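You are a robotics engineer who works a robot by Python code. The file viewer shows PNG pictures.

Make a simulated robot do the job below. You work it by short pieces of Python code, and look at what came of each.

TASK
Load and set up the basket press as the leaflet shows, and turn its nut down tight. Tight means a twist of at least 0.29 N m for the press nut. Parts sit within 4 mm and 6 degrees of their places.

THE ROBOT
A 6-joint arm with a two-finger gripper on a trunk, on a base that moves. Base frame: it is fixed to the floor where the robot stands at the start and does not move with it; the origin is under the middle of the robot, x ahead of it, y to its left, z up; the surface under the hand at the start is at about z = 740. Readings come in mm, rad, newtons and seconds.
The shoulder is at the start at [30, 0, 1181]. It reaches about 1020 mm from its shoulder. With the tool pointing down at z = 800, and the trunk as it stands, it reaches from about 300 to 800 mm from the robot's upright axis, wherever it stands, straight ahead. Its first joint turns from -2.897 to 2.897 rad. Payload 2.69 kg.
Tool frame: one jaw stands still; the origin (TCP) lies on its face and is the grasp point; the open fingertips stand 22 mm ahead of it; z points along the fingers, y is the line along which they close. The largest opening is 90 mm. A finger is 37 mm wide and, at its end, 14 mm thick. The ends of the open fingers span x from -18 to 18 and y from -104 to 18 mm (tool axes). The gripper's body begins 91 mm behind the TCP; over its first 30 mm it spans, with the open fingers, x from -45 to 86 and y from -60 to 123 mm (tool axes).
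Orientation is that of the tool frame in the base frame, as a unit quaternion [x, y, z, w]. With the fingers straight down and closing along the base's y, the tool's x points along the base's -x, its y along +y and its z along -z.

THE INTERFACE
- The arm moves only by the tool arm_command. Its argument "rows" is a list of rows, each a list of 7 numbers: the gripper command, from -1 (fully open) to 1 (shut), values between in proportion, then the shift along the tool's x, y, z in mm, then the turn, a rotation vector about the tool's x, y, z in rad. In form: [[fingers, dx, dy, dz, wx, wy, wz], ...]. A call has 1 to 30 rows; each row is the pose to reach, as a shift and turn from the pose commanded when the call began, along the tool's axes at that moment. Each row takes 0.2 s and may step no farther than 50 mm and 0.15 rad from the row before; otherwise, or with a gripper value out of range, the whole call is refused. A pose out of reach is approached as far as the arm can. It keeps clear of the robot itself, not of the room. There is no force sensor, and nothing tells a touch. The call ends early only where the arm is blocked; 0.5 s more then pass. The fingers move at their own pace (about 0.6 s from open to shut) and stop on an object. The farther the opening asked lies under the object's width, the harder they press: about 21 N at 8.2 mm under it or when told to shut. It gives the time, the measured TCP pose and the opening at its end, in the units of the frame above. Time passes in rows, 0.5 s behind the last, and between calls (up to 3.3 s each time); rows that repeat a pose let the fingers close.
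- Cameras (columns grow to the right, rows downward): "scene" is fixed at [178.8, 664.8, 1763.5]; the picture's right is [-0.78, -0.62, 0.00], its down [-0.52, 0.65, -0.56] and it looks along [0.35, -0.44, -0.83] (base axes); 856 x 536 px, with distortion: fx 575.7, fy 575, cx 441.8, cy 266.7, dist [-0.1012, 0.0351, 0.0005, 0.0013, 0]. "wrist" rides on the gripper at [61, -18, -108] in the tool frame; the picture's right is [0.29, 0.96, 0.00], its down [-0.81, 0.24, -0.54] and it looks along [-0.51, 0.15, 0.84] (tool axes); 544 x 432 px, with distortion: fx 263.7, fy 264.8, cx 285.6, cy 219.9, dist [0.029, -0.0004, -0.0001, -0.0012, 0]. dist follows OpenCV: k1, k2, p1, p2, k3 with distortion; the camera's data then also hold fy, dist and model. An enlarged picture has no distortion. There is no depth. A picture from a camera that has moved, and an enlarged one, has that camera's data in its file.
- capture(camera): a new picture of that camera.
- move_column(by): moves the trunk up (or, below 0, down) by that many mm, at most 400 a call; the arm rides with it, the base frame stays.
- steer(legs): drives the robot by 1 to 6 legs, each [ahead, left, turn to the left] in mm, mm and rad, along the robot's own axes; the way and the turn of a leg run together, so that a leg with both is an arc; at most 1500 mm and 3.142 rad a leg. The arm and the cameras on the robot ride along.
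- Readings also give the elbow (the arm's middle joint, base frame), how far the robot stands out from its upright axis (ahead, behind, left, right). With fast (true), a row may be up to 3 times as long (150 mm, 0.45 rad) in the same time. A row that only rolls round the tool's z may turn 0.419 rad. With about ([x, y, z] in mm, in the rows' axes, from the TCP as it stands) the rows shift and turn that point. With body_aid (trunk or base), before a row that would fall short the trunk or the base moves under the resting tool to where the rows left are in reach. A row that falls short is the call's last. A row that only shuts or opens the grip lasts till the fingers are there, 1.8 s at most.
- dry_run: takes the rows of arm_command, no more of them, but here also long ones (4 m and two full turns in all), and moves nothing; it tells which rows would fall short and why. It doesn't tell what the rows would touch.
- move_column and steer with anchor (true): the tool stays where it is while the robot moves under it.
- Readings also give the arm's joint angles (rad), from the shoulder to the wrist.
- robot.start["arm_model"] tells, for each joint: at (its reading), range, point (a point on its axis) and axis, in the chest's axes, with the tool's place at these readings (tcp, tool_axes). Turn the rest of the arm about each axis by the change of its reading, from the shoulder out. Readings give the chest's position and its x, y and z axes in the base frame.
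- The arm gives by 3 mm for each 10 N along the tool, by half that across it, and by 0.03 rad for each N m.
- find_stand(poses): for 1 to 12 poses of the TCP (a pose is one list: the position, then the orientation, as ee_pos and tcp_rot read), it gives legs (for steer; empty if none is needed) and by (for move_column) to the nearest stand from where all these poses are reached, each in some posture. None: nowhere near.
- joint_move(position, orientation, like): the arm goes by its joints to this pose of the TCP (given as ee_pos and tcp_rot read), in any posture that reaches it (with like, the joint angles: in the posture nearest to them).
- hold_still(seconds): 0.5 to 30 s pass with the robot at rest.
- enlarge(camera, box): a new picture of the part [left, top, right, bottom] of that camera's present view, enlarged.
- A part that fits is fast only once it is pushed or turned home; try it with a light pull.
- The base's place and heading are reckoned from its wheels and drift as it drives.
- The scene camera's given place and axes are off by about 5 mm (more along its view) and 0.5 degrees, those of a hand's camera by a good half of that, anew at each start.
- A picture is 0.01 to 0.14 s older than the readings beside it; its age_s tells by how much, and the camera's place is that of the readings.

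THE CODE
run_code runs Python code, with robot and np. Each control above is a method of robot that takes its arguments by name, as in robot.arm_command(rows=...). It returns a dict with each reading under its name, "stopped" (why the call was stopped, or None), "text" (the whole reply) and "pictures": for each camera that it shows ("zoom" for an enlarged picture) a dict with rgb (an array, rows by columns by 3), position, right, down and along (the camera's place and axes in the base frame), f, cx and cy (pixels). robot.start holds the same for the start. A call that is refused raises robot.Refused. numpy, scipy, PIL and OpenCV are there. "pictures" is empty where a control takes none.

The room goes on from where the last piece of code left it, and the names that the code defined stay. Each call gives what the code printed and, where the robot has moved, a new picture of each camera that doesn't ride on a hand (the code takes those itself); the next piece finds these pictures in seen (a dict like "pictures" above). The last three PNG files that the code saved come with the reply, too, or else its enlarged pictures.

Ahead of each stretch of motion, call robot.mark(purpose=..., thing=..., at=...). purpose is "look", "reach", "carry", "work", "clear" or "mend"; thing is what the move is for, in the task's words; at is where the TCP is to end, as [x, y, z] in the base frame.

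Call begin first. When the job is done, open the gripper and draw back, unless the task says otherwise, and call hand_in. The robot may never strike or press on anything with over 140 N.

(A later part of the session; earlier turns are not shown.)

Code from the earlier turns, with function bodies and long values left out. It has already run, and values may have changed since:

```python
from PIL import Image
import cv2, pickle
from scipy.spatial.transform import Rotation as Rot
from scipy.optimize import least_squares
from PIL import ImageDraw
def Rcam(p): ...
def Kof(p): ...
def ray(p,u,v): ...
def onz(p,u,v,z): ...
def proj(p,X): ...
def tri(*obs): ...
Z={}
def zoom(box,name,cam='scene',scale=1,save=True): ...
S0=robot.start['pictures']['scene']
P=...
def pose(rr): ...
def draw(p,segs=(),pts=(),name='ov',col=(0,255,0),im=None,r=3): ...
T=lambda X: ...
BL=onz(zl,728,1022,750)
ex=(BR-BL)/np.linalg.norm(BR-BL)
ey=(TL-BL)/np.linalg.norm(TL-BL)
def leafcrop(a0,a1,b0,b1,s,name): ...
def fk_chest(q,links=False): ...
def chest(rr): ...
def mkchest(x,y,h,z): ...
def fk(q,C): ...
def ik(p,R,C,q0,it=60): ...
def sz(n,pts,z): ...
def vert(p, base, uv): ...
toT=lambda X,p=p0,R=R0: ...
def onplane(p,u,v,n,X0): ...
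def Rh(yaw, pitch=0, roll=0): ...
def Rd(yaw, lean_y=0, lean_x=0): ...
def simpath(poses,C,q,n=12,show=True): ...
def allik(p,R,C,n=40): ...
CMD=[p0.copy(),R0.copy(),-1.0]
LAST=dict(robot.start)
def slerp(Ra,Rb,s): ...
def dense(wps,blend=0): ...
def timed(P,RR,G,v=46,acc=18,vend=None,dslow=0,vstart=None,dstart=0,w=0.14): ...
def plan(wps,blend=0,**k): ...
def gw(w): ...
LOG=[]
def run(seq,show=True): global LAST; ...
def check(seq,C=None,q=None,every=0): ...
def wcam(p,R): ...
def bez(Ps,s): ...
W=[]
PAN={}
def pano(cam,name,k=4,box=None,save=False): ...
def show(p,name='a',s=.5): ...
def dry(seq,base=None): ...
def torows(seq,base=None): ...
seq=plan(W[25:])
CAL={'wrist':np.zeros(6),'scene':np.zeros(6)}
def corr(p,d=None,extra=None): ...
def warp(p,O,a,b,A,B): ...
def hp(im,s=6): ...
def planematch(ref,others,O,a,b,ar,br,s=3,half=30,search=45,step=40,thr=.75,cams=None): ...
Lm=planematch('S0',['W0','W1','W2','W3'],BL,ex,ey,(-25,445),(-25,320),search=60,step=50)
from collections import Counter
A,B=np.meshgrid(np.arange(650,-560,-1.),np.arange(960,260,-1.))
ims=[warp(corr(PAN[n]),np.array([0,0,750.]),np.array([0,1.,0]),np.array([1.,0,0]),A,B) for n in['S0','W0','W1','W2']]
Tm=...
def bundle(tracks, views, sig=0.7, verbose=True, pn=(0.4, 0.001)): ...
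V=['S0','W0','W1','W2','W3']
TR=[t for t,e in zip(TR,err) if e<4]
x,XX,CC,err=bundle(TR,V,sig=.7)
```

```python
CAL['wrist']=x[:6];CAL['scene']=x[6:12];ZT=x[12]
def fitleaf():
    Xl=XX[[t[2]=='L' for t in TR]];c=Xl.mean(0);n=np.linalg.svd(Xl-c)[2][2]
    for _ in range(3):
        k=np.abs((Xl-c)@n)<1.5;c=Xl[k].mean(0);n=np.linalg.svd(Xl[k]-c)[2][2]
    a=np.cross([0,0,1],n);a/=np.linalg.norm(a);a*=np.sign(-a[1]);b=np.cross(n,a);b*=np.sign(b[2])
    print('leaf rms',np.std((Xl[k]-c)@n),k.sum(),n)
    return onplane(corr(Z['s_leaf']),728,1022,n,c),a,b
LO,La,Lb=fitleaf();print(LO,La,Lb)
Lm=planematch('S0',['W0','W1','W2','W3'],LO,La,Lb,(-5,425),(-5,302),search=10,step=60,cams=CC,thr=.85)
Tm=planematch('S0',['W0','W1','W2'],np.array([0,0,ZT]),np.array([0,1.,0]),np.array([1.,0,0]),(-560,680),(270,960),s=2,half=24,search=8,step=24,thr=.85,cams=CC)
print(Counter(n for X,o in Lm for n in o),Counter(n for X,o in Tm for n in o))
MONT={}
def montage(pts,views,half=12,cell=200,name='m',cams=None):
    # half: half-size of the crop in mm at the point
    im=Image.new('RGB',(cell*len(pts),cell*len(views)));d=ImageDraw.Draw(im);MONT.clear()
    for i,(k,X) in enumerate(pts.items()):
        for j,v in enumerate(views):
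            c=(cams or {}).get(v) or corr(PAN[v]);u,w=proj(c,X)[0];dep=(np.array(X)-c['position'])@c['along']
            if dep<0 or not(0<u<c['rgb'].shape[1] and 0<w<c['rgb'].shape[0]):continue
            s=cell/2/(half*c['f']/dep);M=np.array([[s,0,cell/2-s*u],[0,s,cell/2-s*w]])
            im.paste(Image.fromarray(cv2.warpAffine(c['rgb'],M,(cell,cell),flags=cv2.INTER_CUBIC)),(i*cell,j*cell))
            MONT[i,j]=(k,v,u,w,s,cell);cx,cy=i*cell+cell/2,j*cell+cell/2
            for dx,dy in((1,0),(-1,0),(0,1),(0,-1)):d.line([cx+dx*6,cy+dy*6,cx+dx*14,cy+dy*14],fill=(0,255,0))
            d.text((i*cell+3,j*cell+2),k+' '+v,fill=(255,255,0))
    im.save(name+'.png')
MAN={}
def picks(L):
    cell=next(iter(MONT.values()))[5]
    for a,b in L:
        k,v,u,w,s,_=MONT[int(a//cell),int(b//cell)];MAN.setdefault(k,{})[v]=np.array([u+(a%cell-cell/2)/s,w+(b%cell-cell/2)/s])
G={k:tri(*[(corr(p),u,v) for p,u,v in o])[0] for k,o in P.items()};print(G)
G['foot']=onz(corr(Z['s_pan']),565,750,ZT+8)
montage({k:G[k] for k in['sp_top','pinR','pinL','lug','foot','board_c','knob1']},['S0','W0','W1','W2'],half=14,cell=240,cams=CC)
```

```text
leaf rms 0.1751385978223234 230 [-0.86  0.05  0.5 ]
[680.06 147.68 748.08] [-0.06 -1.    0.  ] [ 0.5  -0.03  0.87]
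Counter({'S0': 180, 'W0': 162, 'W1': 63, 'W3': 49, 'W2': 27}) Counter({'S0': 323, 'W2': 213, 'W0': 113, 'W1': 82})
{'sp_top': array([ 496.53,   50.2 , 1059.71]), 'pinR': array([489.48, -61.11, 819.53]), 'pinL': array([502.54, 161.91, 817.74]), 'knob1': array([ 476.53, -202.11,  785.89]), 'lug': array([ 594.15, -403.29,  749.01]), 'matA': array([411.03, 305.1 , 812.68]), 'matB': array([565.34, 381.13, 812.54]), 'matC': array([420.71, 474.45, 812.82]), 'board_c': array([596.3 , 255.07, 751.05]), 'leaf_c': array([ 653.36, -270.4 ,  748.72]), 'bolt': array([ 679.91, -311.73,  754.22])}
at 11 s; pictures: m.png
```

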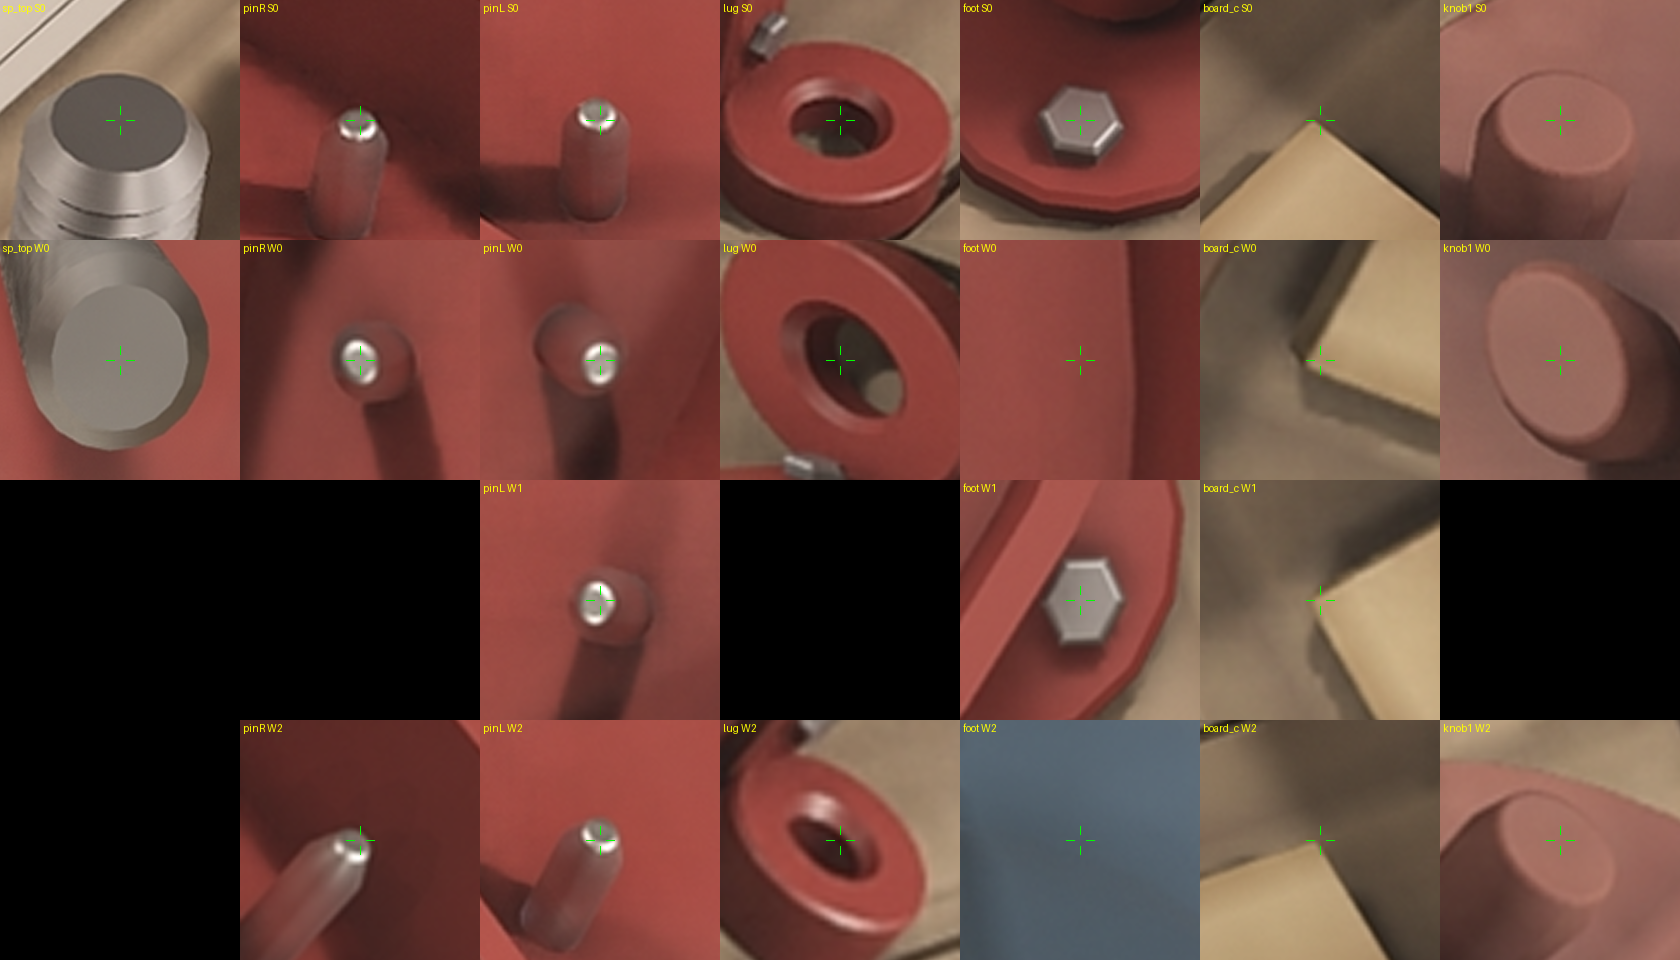

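```python
picks([(119,122),(120,357),(358,123),(359,361),(352,845),(597,113),(600,363),(597,603),(600,835),(1081,119),(1083,601),(1313,121),(1307,368),(1313,604),(1319,844),(1566,123),(1556,358),(1558,848)])
TR=[(X,o,'L') for X,o in Lm]+[(X,o,'T') for X,o in Tm]+[(G[k],o,k) for k,o in MAN.items() for _ in range(3)]
x,XX,CC,err=bundle(TR,V,sig=.7,verbose=False)
TR=[t for t,e in zip(TR,err) if e<2]
x,XX,CC,err=bundle(TR,V,sig=.7,pn=(.5,.0015))
CAL['wrist']=x[:6];CAL['scene']=x[6:12];ZT=x[12]
for t,X,e in zip(TR,XX,err):
    if t[2] in MAN:G[t[2]]=X
print({k:G[k] for k in MAN})
def crop(p,box,s=1,name='a',grid=0):
    x0,y0,x1,y1=[int(b) for b in box];q=dict(p)
    M=np.array([[s,0,-x0*s],[0,s,-y0*s]],float)
    q['rgb']=cv2.warpAffine(p['rgb'],M,(int((x1-x0)*s),int((y1-y0)*s)),flags=cv2.INTER_CUBIC);q['f']=p['f']*s;q['cx']=(p['cx']-x0)*s;q['cy']=(p['cy']-y0)*s
    if name:Image.fromarray(q['rgb']).save(name+'.png')
    return q
def circ(c,r,z=None,n=72):
    a=np.linspace(0,2*np.pi,n+1);return np.c_[c[0]+r*np.cos(a),c[1]+r*np.sin(a),np.full(n+1,c[2] if z is None else z)]
G['matA']=tri((corr(Z['s_mats']),836,260),(corr(Z['w0_right']),782,202),(CC['W1'],2*735,2*254))[0];print(G['matA'])
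c=crop(CC['W3'],(500,0,1400,1000),1.1,None);c['rgb']=(255*(c['rgb']/255.)**.6).astype('u1')
m=G['matA']
draw(c,[circ(m,65,m[2]-5),circ(m,65,m[2]-25),circ(m,30,751)],name='a');C3=c
```

```text
wrist [-2.43 -1.49 -1.89  1.25 -3.34 -2.49] +- [0.75 0.73 1.66 0.98 0.93 1.45]
scene [ 5.07  4.55 -7.79  3.42  2.58 -5.72] +- [1.05 0.93 3.64 0.78 0.92 1.41]
table 741.1306577516111 1.4451689794971716
S0 460 med res 0.11 
W0 274 med res 0.14 [ 0.05  0.26  0.1   0.24  0.25 -0.2 ]
W1 130 med res 0.24 [ 0.31 -0.28  0.2  -0.82 -2.06  0.5 ]
W2 211 med res 0.25 [-0.23 -0.35 -0.36 -1.14  0.37 -0.2 ]
W3 49 med res 0.11 [-0.2   0.33  0.01  1.83  1.14 -0.32]
{'sp_top': array([ 496.42,   50.09, 1058.9 ]), 'pinR': array([489.84, -61.46, 818.31]), 'pinL': array([502.86, 161.67, 818.27]), 'foot': array([434.86, 172.69, 750.11]), 'board_c': array([597.5 , 254.59, 748.69]), 'knob1': array([ 476.42, -203.19,  784.61])}
[411.35 304.66 812.12]
at 11 s; pictures: a.png
```

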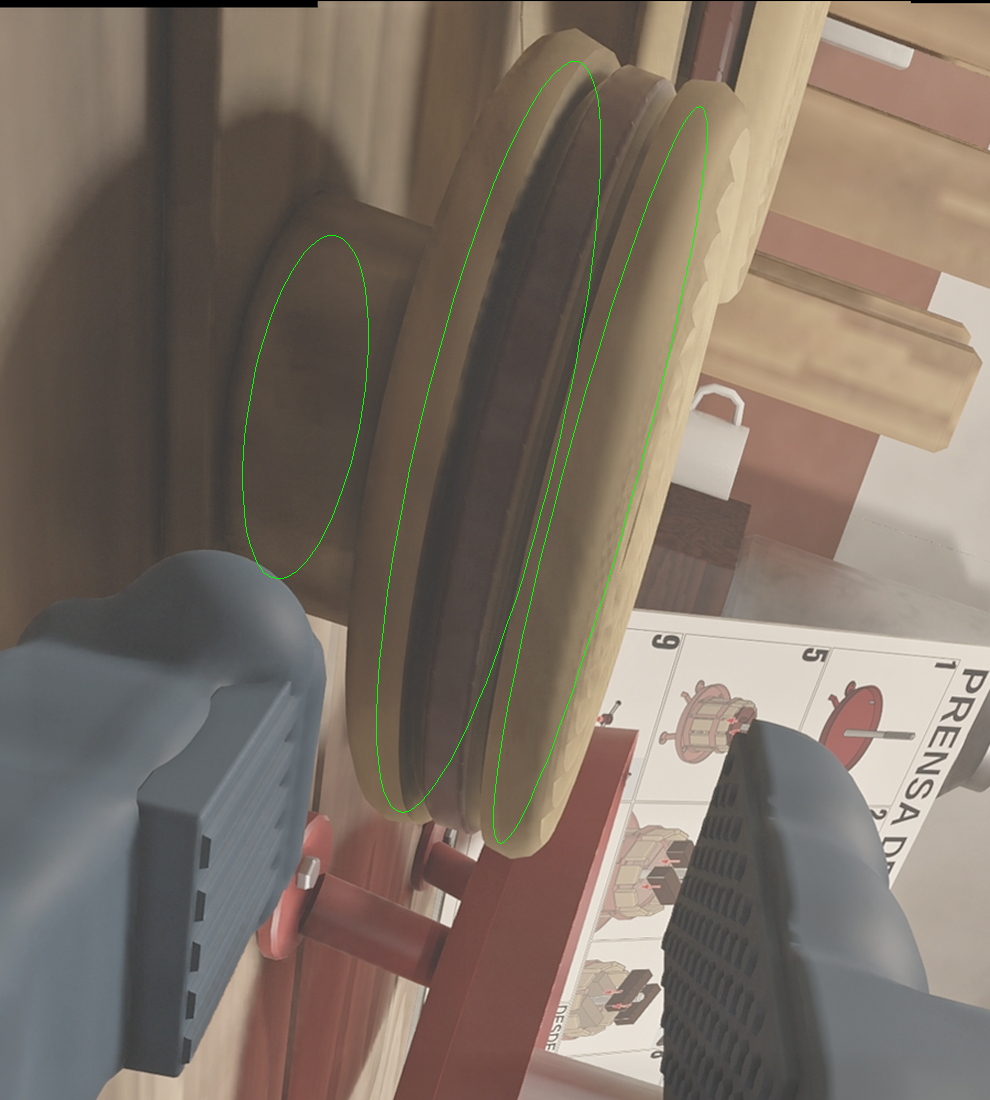

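```python
def tang(p,u,v,c):
    d=ray(p,u,v);o=np.array(p['position']);t=((c[:2]-o[:2])@d[:2])/(d[:2]@d[:2]);X=o+t*d;return round(float(np.linalg.norm(X[:2]-c[:2])),1),round(float(X[2]),1)
def oncyl(p,u,v,c,r,far=False):
    d=ray(p,u,v);o=np.array(p['position']);e=o[:2]-c[:2];a=d[:2]@d[:2];b=e@d[:2];D=b*b-a*(e@e-r*r);t=(-b+(1 if far else -1)*np.sqrt(max(D,0)))/a;return o+t*d
for uv in[(715,80),(513,858),(570,28),(398,823),(640,68),(455,833),(335,193),(400,220),(310,614),(340,623)]:print(uv,tang(C3,*uv,m))
print('bottom edge',oncyl(C3,372,420,m,65.5),oncyl(C3,400,295,m,65.5),'ped base',oncyl(C3,228,400,m,36))
print('top far',oncyl(C3,677,440,m,64,True))
# jaw shape
for n in['W0','W1','W2','W3']:print(n,PAN[n]['grip'])
def tl(n,u,v,xx):
    p,R=PAN[n]['tcp'];return (onplane(corr(PAN[n]),u,v,R[:,0],p+R@[xx,0,0])-p)@R
for n,L in {'W3':[(382,310),(350,312),(338,370),(313,362),(332,489),(305,486),(345,251),(265,290),(200,335),(60,425),(5,472),(592,328),(611,497),(553,612),(555,430),(82,680)],'W1':[(212,276),(202,347),(208,474),(150,212),(55,255),(5,320)]}.items():
    for u,v in L:print(n,(u,v),tl(n,2*u,2*v,18),tl(n,2*u,2*v,-18))
```

```text
(715, 80) (68.8, 808.3)
(513, 858) (66.9, 810.4)
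(570, 28) (68.6, 784.9)
(398, 823) (67.1, 787.8)
(640, 68) (66.9, 796.5)
(455, 833) (65.7, 798.5)
(335, 193) (36.2, 749.6)
(400, 220) (35.6, 761.2)
(310, 614) (34.3, 759.5)
(340, 623) (34.2, 765.4)
bottom edge [351.49 331.24 780.95] [359.73 344.97 780.46] ped base [377.45 316.77 750.01]
top far [475.27 301.42 813.79]
W0 90.0
W1 79.0
W2 63.0
W3 44.6
W3 (382, 310) [ 18.   -44.42  -3.69] [-18.   -62.88  79.74]
W3 (350, 312) [ 18.   -49.21  -8.78] [-18.  -71.5  70.6]
W3 (338, 370) [ 18.   -43.82 -31.55] [-18.  -61.8  29.7]
W3 (313, 362) [ 18.   -47.89 -31.05] [-18.   -69.12  30.59]
W3 (332, 489) [ 18.   -35.26 -58.95] [-18.   -46.44 -19.54]
W3 (305, 486) [ 18.   -38.18 -59.44] [-18.   -51.68 -20.42]
W3 (345, 251) [ 18.   -61.3   25.22] [-18.   -93.21 131.68]
W3 (265, 290) [ 18.   -64.86  -9.29] [-18.   -99.61  69.67]
W3 (200, 335) [ 18.   -64.58 -31.59] [-18.   -99.1   29.62]
W3 (60, 425) [ 18.   -65.   -58.27] [-18.   -99.86 -18.33]
W3 (5, 472) [ 18.   -63.94 -66.6 ] [-18.   -97.95 -33.27]
W3 (592, 328) [18.    2.57 21.17] [-18.    21.54 124.41]
W3 (611, 497) [ 18.     1.08 -47.77] [-18.    18.86   0.54]
W3 (553, 612) [ 18.    -7.82 -70.46] [-18.     2.86 -40.22]
W3 (555, 430) [ 18.    -7.52 -33.07] [-18.     3.4   26.96]
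W3 (82, 680) [ 18.   -44.42 -85.  ] [-18.   -62.89 -66.34]
W1 (212, 276) [ 18.   -72.32 -10.77] [ -18.   -114.86   68.02]
W1 (202, 347) [ 18.   -60.71 -35.88] [-18.   -93.9   22.67]
W1 (208, 474) [ 18.   -46.41 -61.61] [-18.   -68.06 -23.82]
W1 (150, 212) [ 18.   -97.02  12.65] [ -18.   -159.47  110.32]
W1 (55, 255) [ 18.   -92.64 -18.9 ] [ -18.   -151.56   53.33]
W1 (5, 320) [ 18.   -82.43 -41.3 ] [ -18.   -133.12   12.87]
at 11 s; pictures: none, as the robot has not moved
```

```python
def rebase():
    p,R=pose(LAST);CMD[0]=p;CMD[1]=R
def A_(yaw):return np.array([np.cos(np.radians(yaw)),np.sin(np.radians(yaw)),0])
def up(h):return np.array([0,0,float(h)])
def wz(name,box=(0,0,544,432),s=2,gamma=1,save=True):
    z=zoom(box,name,'wrist',s,save=False);z['cam']='wrist';z['tcp']=pose(LAST);z['grip']=LAST['grip_width'];PAN[name]=z
    if gamma!=1:z['rgb']=(255*(z['rgb']/255.)**gamma).astype('u1')
    if save:Image.fromarray(z['rgb']).save(name+'.png')
    return corr(z)
def sz(name,X,half=100,s=1.4,gamma=1,save=True):
    c=corr(S0);u,v=proj(c,X)[0];h=half*c['f']/((np.array(X)-c['position'])@c['along'])
    box=[max(u-h*1.6,0),max(v-h,0),min(u+h*1.6,856),min(v+h,536)]
    z=zoom(box,name,'scene',s,save=False);z['cam']='scene';z['tcp']=pose(LAST);PAN[name]=z
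    if gamma!=1:z['rgb']=(255*(z['rgb']/255.)**gamma).astype('u1')
    if save:Image.fromarray(z['rgb']).save(name+'.png')
    return corr(z)
rebase()
m=G['matA'];a=A_(-10);g=np.r_[(m-62*a)[:2],817.5];R=Rh(-10,3)
seq=plan([(g-42*a,R,gw(41)),(g,R,gw(41))],blend=8,v=25,vend=12,dslow=25);check(seq)
run(seq)
wz('a',(100,0,400,240),gamma=.6);
```

```text
n 5 ik err 0.0000 max dq [0.04 0.05 0.07 0.04 0.04 0.02] qmin [-1.47  1.36  1.94 -1.65  1.47 -1.36] qmax [-1.33  1.41  2.01 -1.52  1.53 -1.34] end [-1.33  1.41  1.94 -1.65  1.53 -1.36]
t 12.0 rows 5 pos [350.6 316.8 816. ] err [ 0.3   1.37 -1.5 ] rot err [ 0. -3. -5.] grip 40.2 q [-1.33  1.42  1.94 -1.64  1.53 -1.36]
at 12 s; pictures: scene, a.png
```

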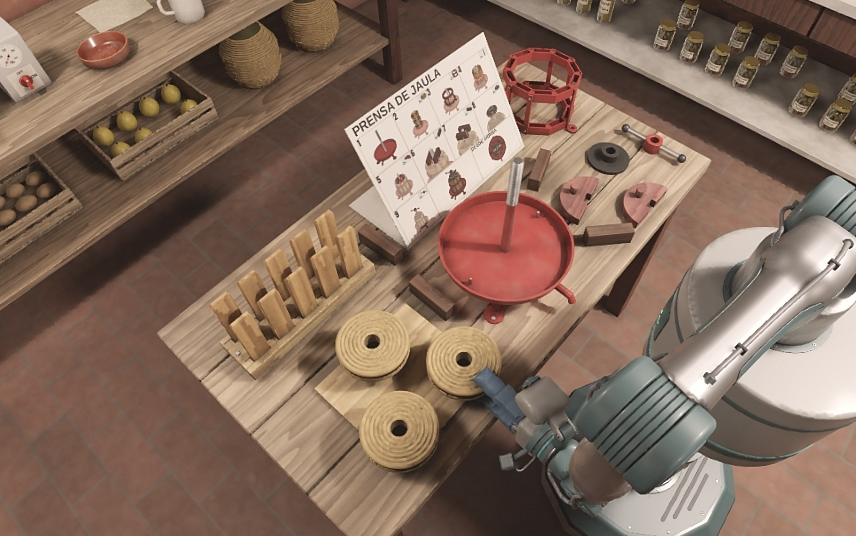

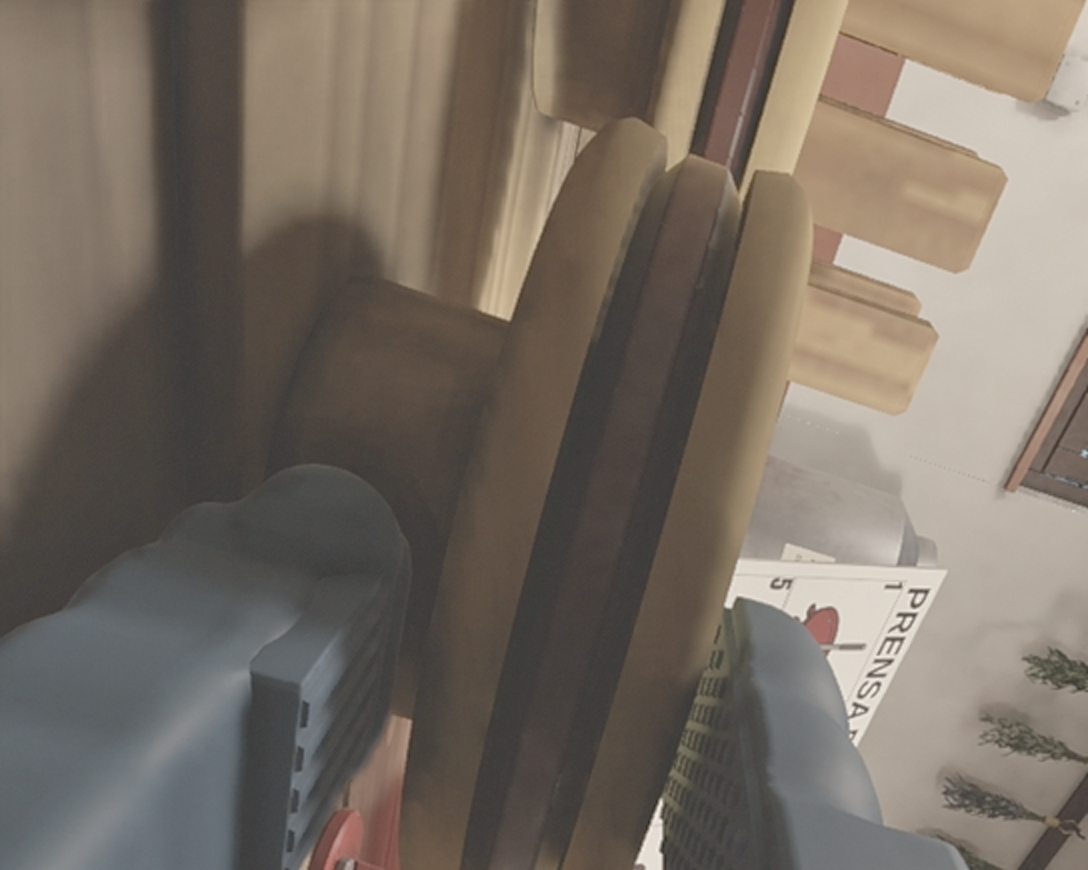

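```python
def grip(g,n=1):return run([(CMD[0],CMD[1],g)]*n)
grip(1)
robot.mark(purpose='carry',thing='first mat',at=[452,94,870])
seq=plan([(CMD[0]+up(110)+[5,-5,0],Rh(-14,2),1)],vstart=12,dstart=10);run(seq)
c=wz('a',(100,0,400,240),gamma=.6)
s=sz('b',CMD[0]+50*a,110)
```

```text
t 13.3 rows 1 pos [352.9 317.  815.8] err [ 2.6   1.57 -1.7 ] rot err [-2. -7. -7.] grip 33.8 q [-1.33  1.42  1.93 -1.64  1.54 -1.36]
t 15.4 rows 5 pos [355.8 310.9 925. ] err [ 0.5   0.47 -2.5 ] rot err [ 1.  2. -7.] grip 33.8 q [-1.32  1.15  2.12 -1.57  1.53 -1.45]
at 15 s; pictures: scene, a.png, b.png
```

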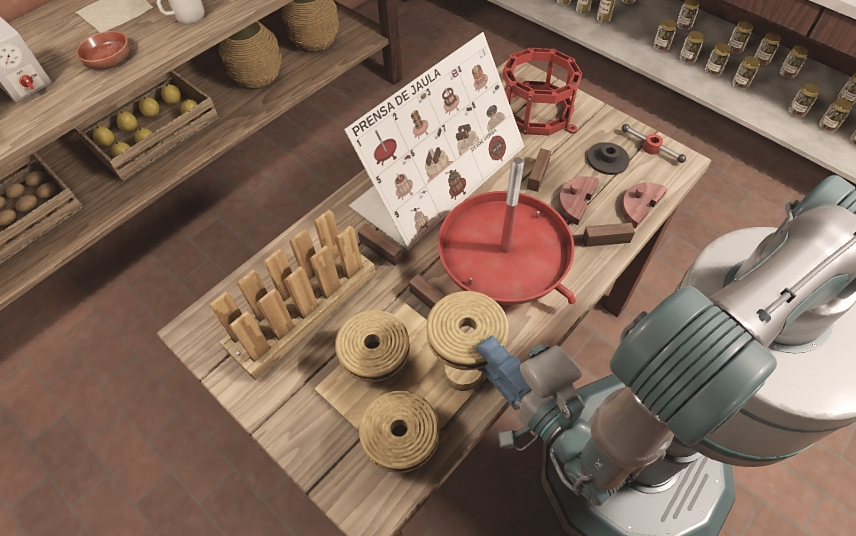

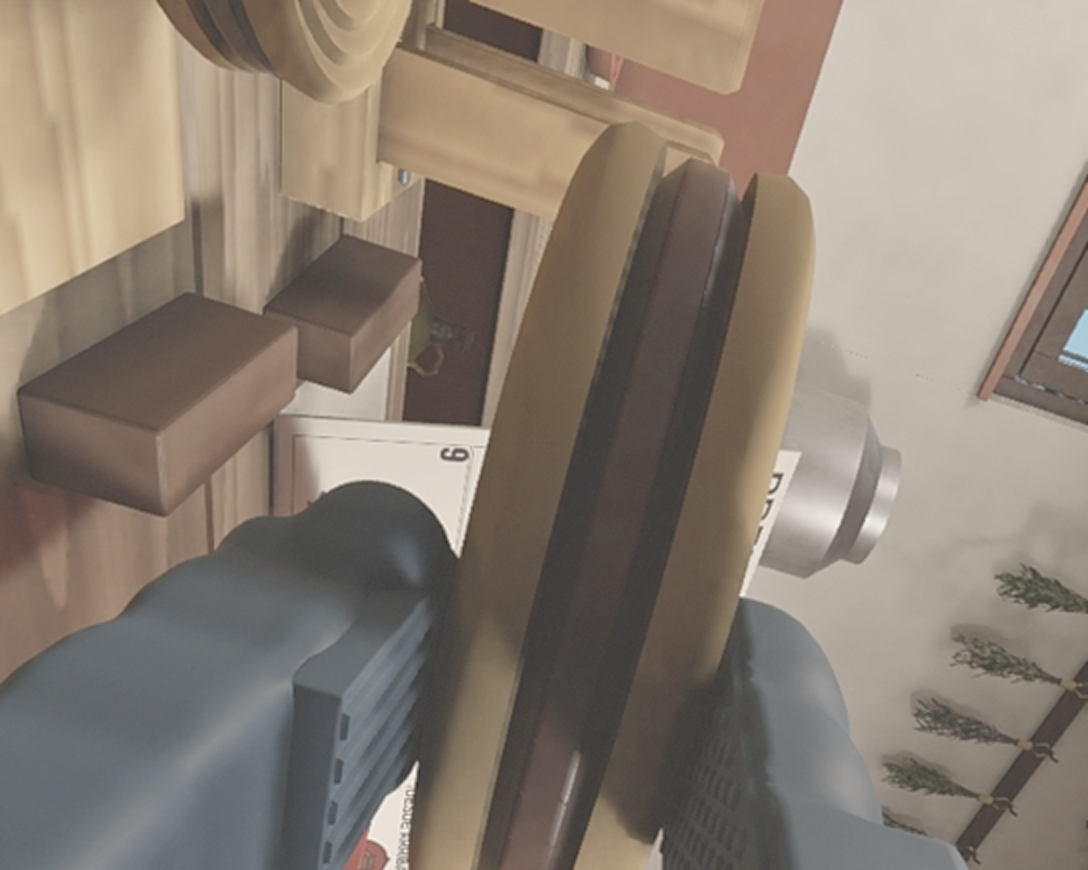

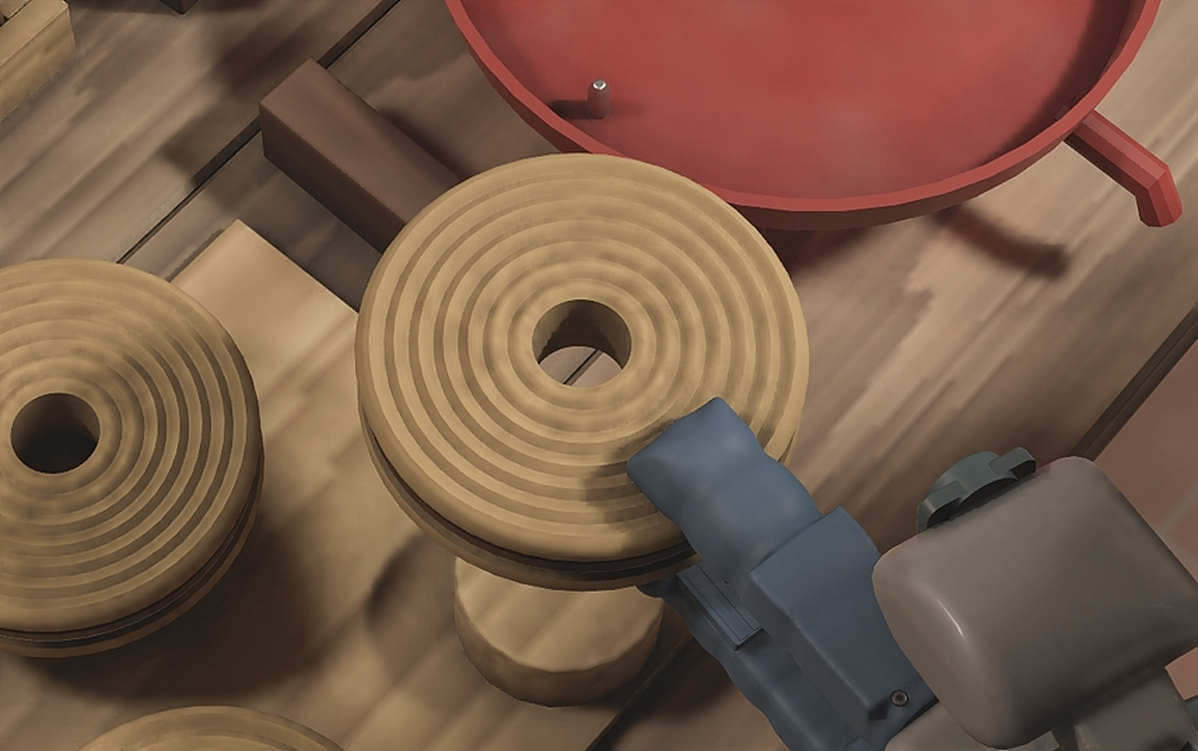

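```python
p,R=pose(LAST)
H=onplane(s,582,343,R[:,1],p+R@[0,0.5,0]);print('hole in tool',(H-p)@R,'hole r',np.linalg.norm(onplane(s,631,343,R[:,1],p)-onplane(s,533,343,R[:,1],p))/2)
def matmodel(ht,tilt,p,R):
    Rm=R@Rot.from_euler('x',-tilt,degrees=True).as_matrix();o=p+R@ht;a=np.linspace(0,2*np.pi,90);out=[]
    for r,h in[(65,0),(68,-3.5),(68,-8),(68,-25),(68,-29.5),(65,-33),(14.5,0)]:
        out.append(o+np.c_[r*np.cos(a),np.full(90,h),r*np.sin(a)]@Rm.T)
    return out
def matfit(c,s,huv,pts):
    p,R=pose(LAST)
    def res(x):
        Rm=R@Rot.from_euler('xz',[-x[3],x[4]],degrees=True).as_matrix();o=p+R@x[:3];e=list((proj(s,o)[0]-huv)*.3)
        for (u,v),h in pts:
            d=Rm.T@ray(c,u,v);oc=Rm.T@(c['position']-o);t=-(oc[0]*d[0]+oc[2]*d[2])/(d[0]**2+d[2]**2);X=oc+t*d
            e+=[(np.hypot(X[0],X[2])-68),X[1]-h]
        e.append((o-Rm[:,2]*42-p)@R[:,1]-0.5);e.append(x[4]/2)
        return e
    r=least_squares(res,[0,0,60,0,0]);print(r.x,r.fun);return r.x
mf=matfit(c,s,(582,343),[((775,174),-5.5),((630,122),-27.5)])
draw(c,matmodel(mf[:3],mf[3],p,R),name='a')
SP=G['sp_top'].copy()
c2=crop(CC['W2'],(1080,120,1780,860),1.3,None)
draw(c2,[circ(SP,139,828),circ(SP,133,828),circ(SP,130,803),circ(SP,11,803)],name='b')
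c3=corr(Z['s_pan']);draw(c3,[circ(SP,139,828),circ(SP,133,828),circ(SP,130,803),circ(SP,11,803)],name='c');
```

```text
hole in tool [-0.86  0.5  61.75] hole r 14.673730758658362
[-0.62 -0.27 61.98 -1.05 -0.28] [-0.34  0.35  0.22  0.05  0.24 -0.22  0.   -0.14]
at 15 s; pictures: a.png, b.png, c.png
```

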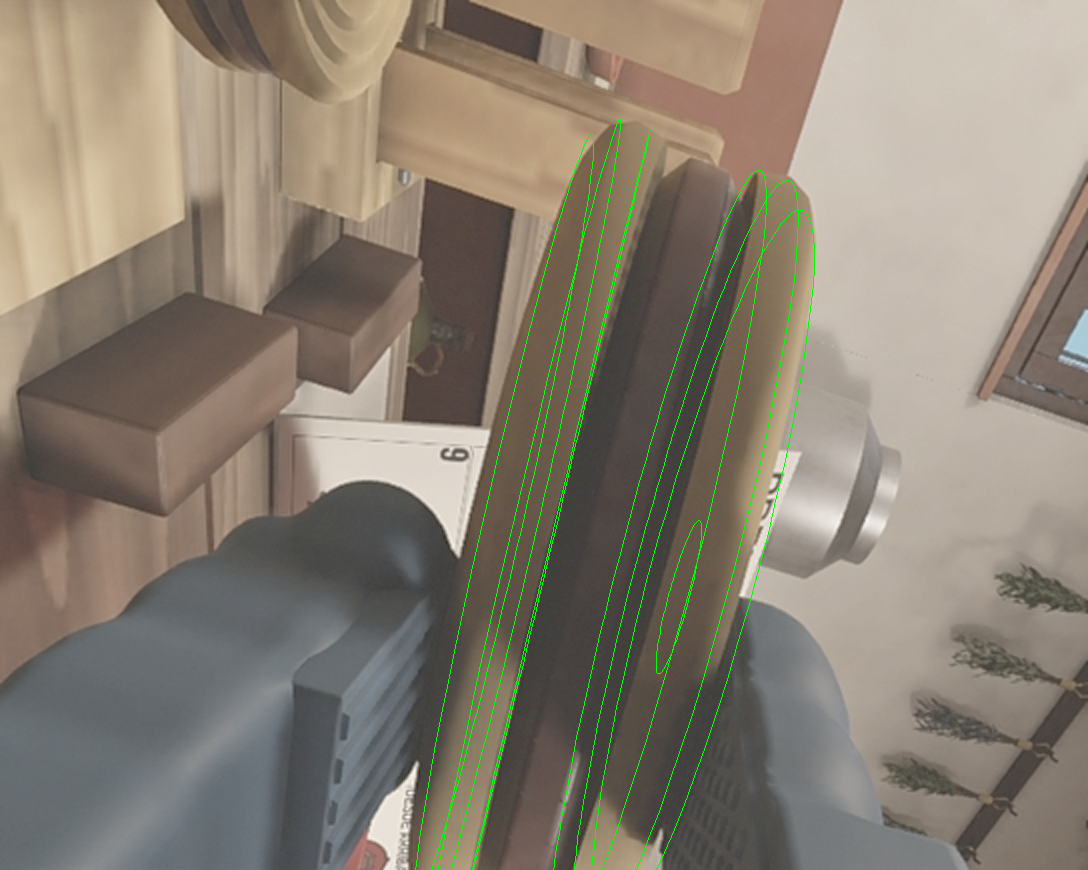

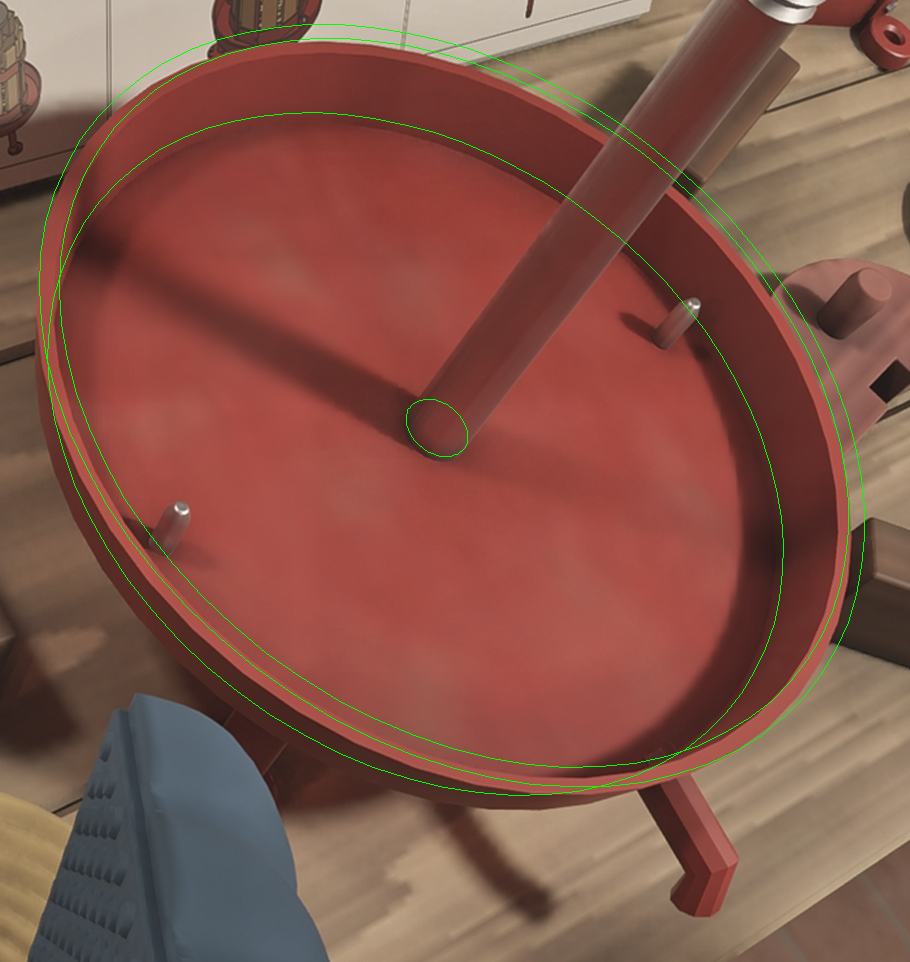

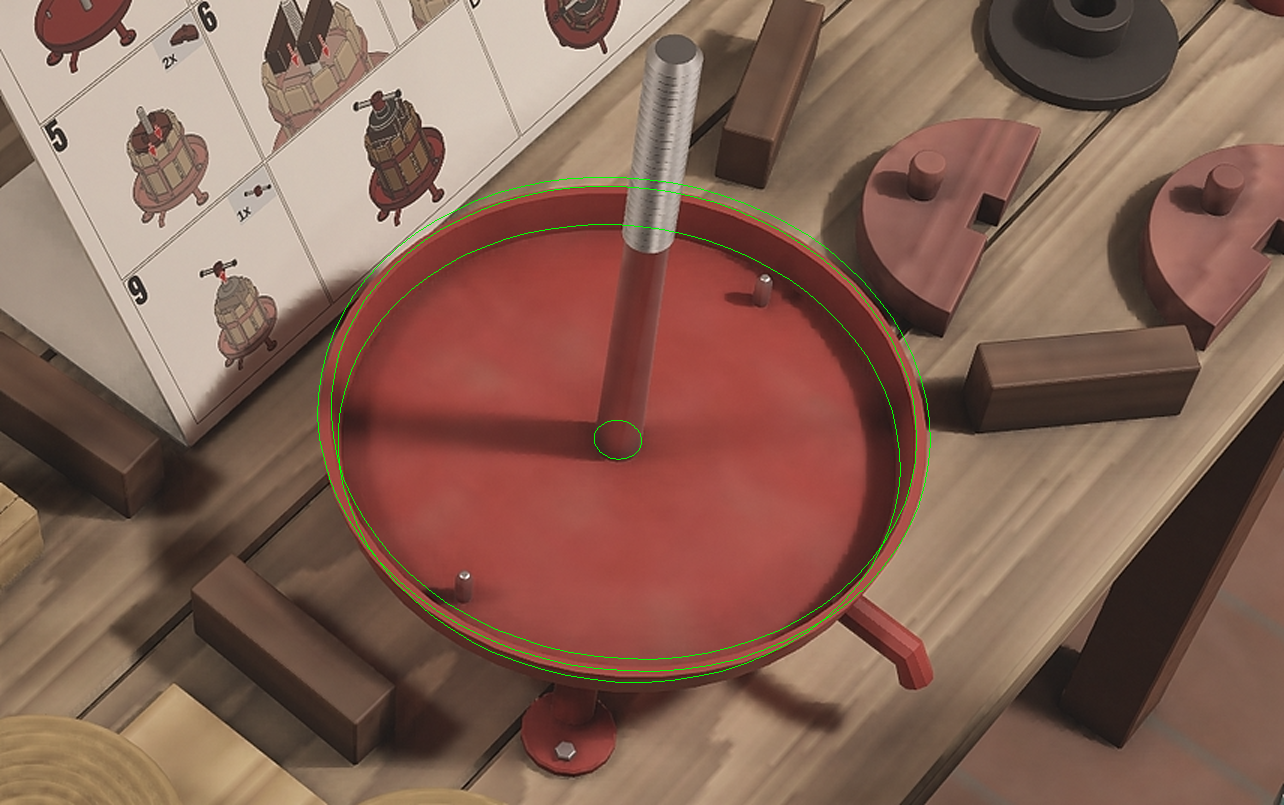

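```python
rebase()
HM=np.array([mf[0],-16.5,mf[2]])   # middle of the hole in the tool frame
def at(X,R,off):return np.array(X,float)-R@np.array(off,float)
YP=-38
R=Rh(YP,0);hov=at([SP[0],SP[1],SP[2]+16.5+10],R,HM);print(hov)
seq=plan([(np.array([385,215,1108.]),Rh(-26,0),1),(hov+up(3),R,1)],blend=60,vend=12,dslow=8);check(seq);print(dry(seq))
run(seq)
p,R=pose(LAST);print('hole at',p+R@HM,SP)
c=wz('a',(60,0,400,260),gamma=.7);s=sz('b',SP+up(20),70)
draw(c,[circ(SP,7.8),[p+R@(HM-[0,40,0]),p+R@(HM+[0,16,0])]],name='a');draw(s,[circ(SP,7.8),circ(p+R@(HM+[0,16.5,0]),14.7),[SP,SP+up(50)]],name='b');
```

```text
[ 447.96   88.74 1101.9 ]
n 10 ik err 0.0001 max dq [0.11 0.11 0.07 0.05 0.01 0.05] qmin [-1.31  0.65  2.14 -1.69  1.53 -1.61] qmax [-0.79  1.12  2.47 -1.54  1.57 -1.45] end [-0.79  0.65  2.46 -1.69  1.57 -1.59]
every row is in reach
t 17.7 rows 10 pos [ 447.1   87.5 1108.7] err [-0.86 -1.24  3.8 ] rot err [-3. -3.  5.] grip 33.8 q [-0.8   0.64  2.47 -1.69  1.57 -1.59]
hole at [ 495.81   49.05 1092.48] [ 496.42   50.09 1058.9 ]
at 18 s; pictures: scene, a.png, b.png
```

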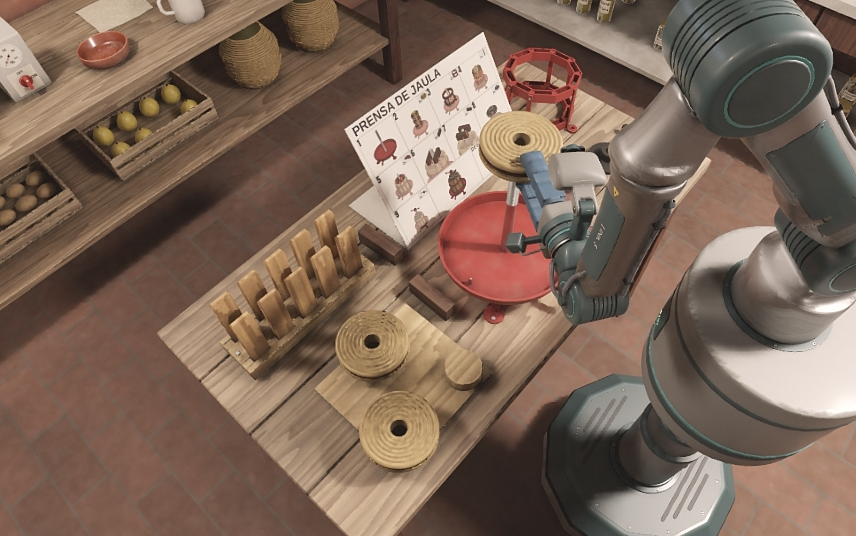

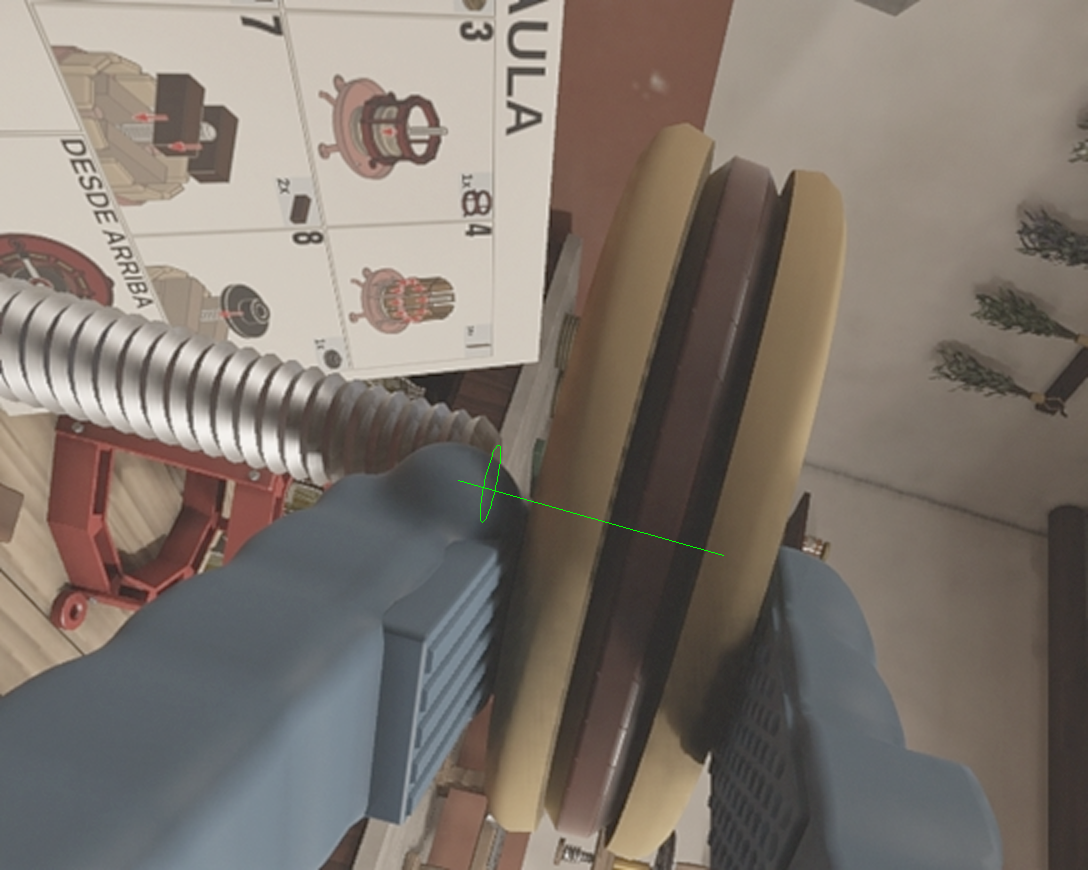

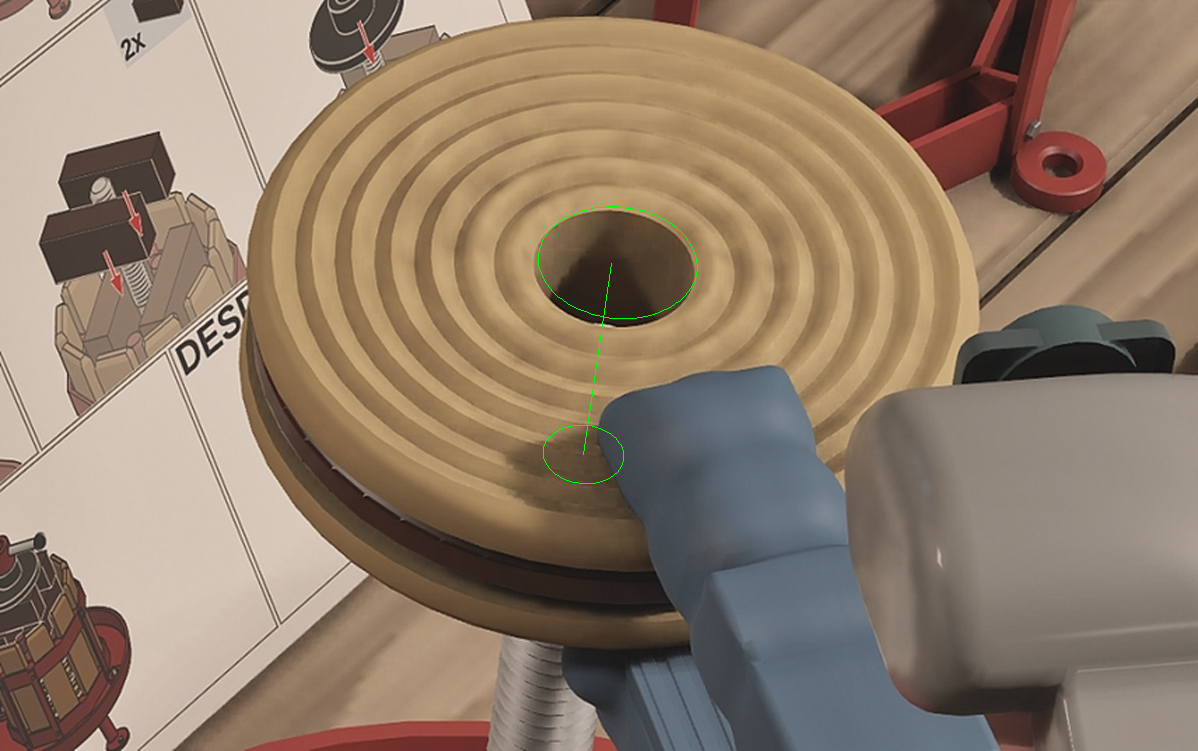

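```python
for l in LOG:
    p,R=pose(l);pf,Rf=fk(np.array(l['joint angles']),chest(l));print(p,'read-fk',p-pf,(Rot.from_matrix(R@Rf.T).as_rotvec()*1000).round(),l['chest position'],l['chest axes'][2])
rebase()
def onsp(z,R,off):return at([SP[0],SP[1],z],R,off)
R0_=Rh(YP,0);R1=Rh(YP,7)
seq=plan([(onsp(1078,R0_,HM),R0_,1),(onsp(985,R0_,HM),R0_,1),(onsp(930,Rh(YP,3),HM),Rh(YP,3),1),(onsp(875,R1,HM),R1,1)],blend=10,v=30,vstart=10,dstart=40);check(seq)
run(seq)
p,R=pose(LAST);print('hole at',p+R@HM,SP)
c=wz('a',gamma=.7);
```

```text
[ 488.8  255.4 1149.7] read-fk [ 3.27 -1.33 -2.41] [ 1.  6. -0.] [3.2, 2.2, 1181.9] [0.0024, 0.0013, 1.0]
[ 387.7  350.3 1011. ] read-fk [ 2.38 -0.9  -0.86] [ 1.  2. -1.] [1.9, 3.9, 1180.2] [0.0017, 0.0026, 1.0]
[292.4 312.  839.8] read-fk [ 2.4   0.8  -0.34] [-1.  3. -1.] [0.5, 2.4, 1180.1] [0.0009, 0.0028, 1.0]
[350.6 316.8 816. ] read-fk [ 2.72  0.91 -1.24] [-0.  1. -0.] [0.8, 2.4, 1180.1] [0.0012, 0.0028, 1.0]
[352.9 317.  815.8] read-fk [ 3.78  0.63 -1.44] [-0.  1. -2.] [0.7, 2.4, 1180.1] [0.0011, 0.0028, 1.0]
[355.8 310.9 925. ] read-fk [ 1.45 -0.65 -1.16] [ 2.  2. -1.] [3.1, 4.5, 1180.4] [0.0014, 0.003, 1.0]
[ 447.1   87.5 1108.7] read-fk [ 2.07 -1.71 -1.84] [-3.  2. -0.] [3.0, 2.4, 1181.0] [0.0024, 0.0014, 1.0]
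n 11 ik err 0.0000 max dq [0.01 0.09 0.04 0.02 0.03 0.05] qmin [-0.79  0.67  2.23 -1.73  1.49 -1.58] qmax [-0.78  1.18  2.46 -1.69  1.59 -1.3 ] end [-0.78  1.18  2.23 -1.73  1.49 -1.3 ]
t 20.4 rows 11 pos [451.9  90.  895.2] err [ 1.99  2.78 -3.73] rot err [2. 3. 3.] grip 33.8 q [-0.79  1.18  2.23 -1.72  1.48 -1.3 ]
hole at [498.47  53.08 871.05] [ 496.42   50.09 1058.9 ]
at 20 s; pictures: scene, a.png
```

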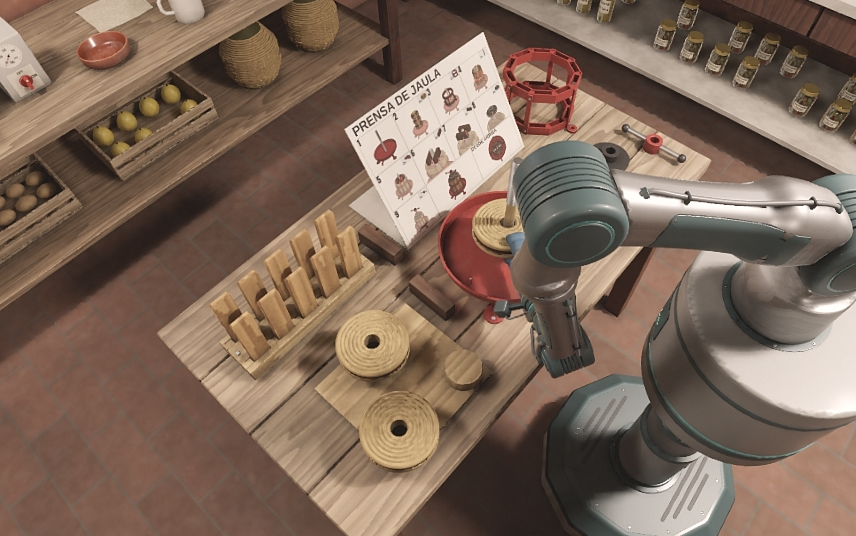

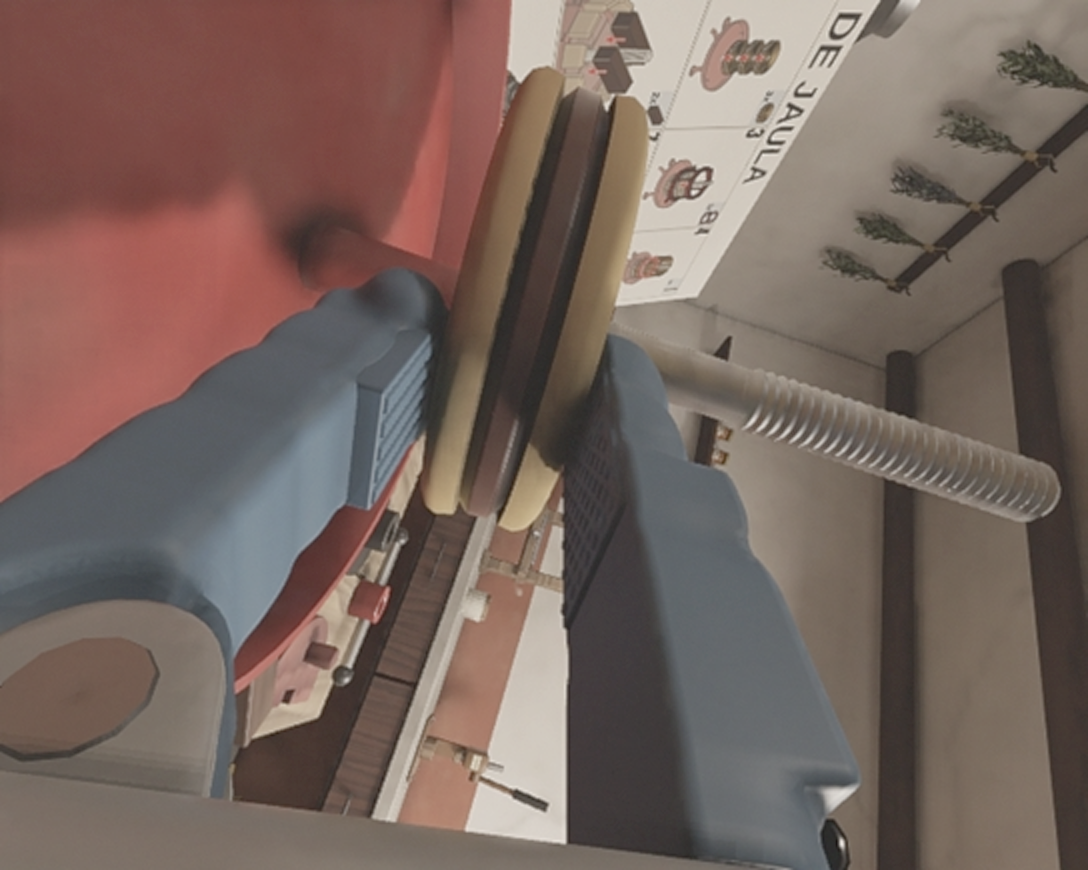

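```python
rebase()
R1=Rh(YP,7);pl=onsp(0,R1,HM);pl[2]=884;aP=A_(YP)
run(plan([(pl,R1,1)],v=8))
robot.mark(purpose='clear',thing='first mat',at=[400,130,930])
p=CMD[0].copy()
seq=[(p,R1,gw(39)),(p,Rh(YP,8),gw(46)),(p-1*aP,Rh(YP,9),gw(46))]
CM=list(CMD);CMD[:]=seq[-1]
seq+=plan([(p-36*aP+up(1),Rh(YP,15),gw(46)),(p-62*aP+up(45),Rh(YP,12),gw(44))],blend=4,vstart=8,dstart=50,v=25);CMD[:]=CM
check(seq);run(seq)
c=wz('a',gamma=.7);s=sz('b',[SP[0],SP[1],830],110)
```

```text
t 21.1 rows 2 pos [450.4  88.7 884.8] err [0.49 1.48 0.8 ] rot err [ 2. -3. -6.] grip 33.8 q [-0.78  1.22  2.21 -1.72  1.49 -1.29]
n 12 ik err 0.0000 max dq [0.04 0.04 0.02 0.04 0.03 0.02] qmin [-0.96  1.04  2.21 -1.74  1.33 -1.34] qmax [-0.78  1.22  2.32 -1.57  1.49 -1.29] end [-0.96  1.04  2.32 -1.57  1.35 -1.34]
t 29.5 rows 12 pos [402.  125.2 931.8] err [ 0.95 -0.19  2.8 ] rot err [-3. -8. -8.] grip 44.2 q [-0.96  1.03  2.33 -1.56  1.36 -1.34]
at 29 s; pictures: scene, a.png, b.png
```

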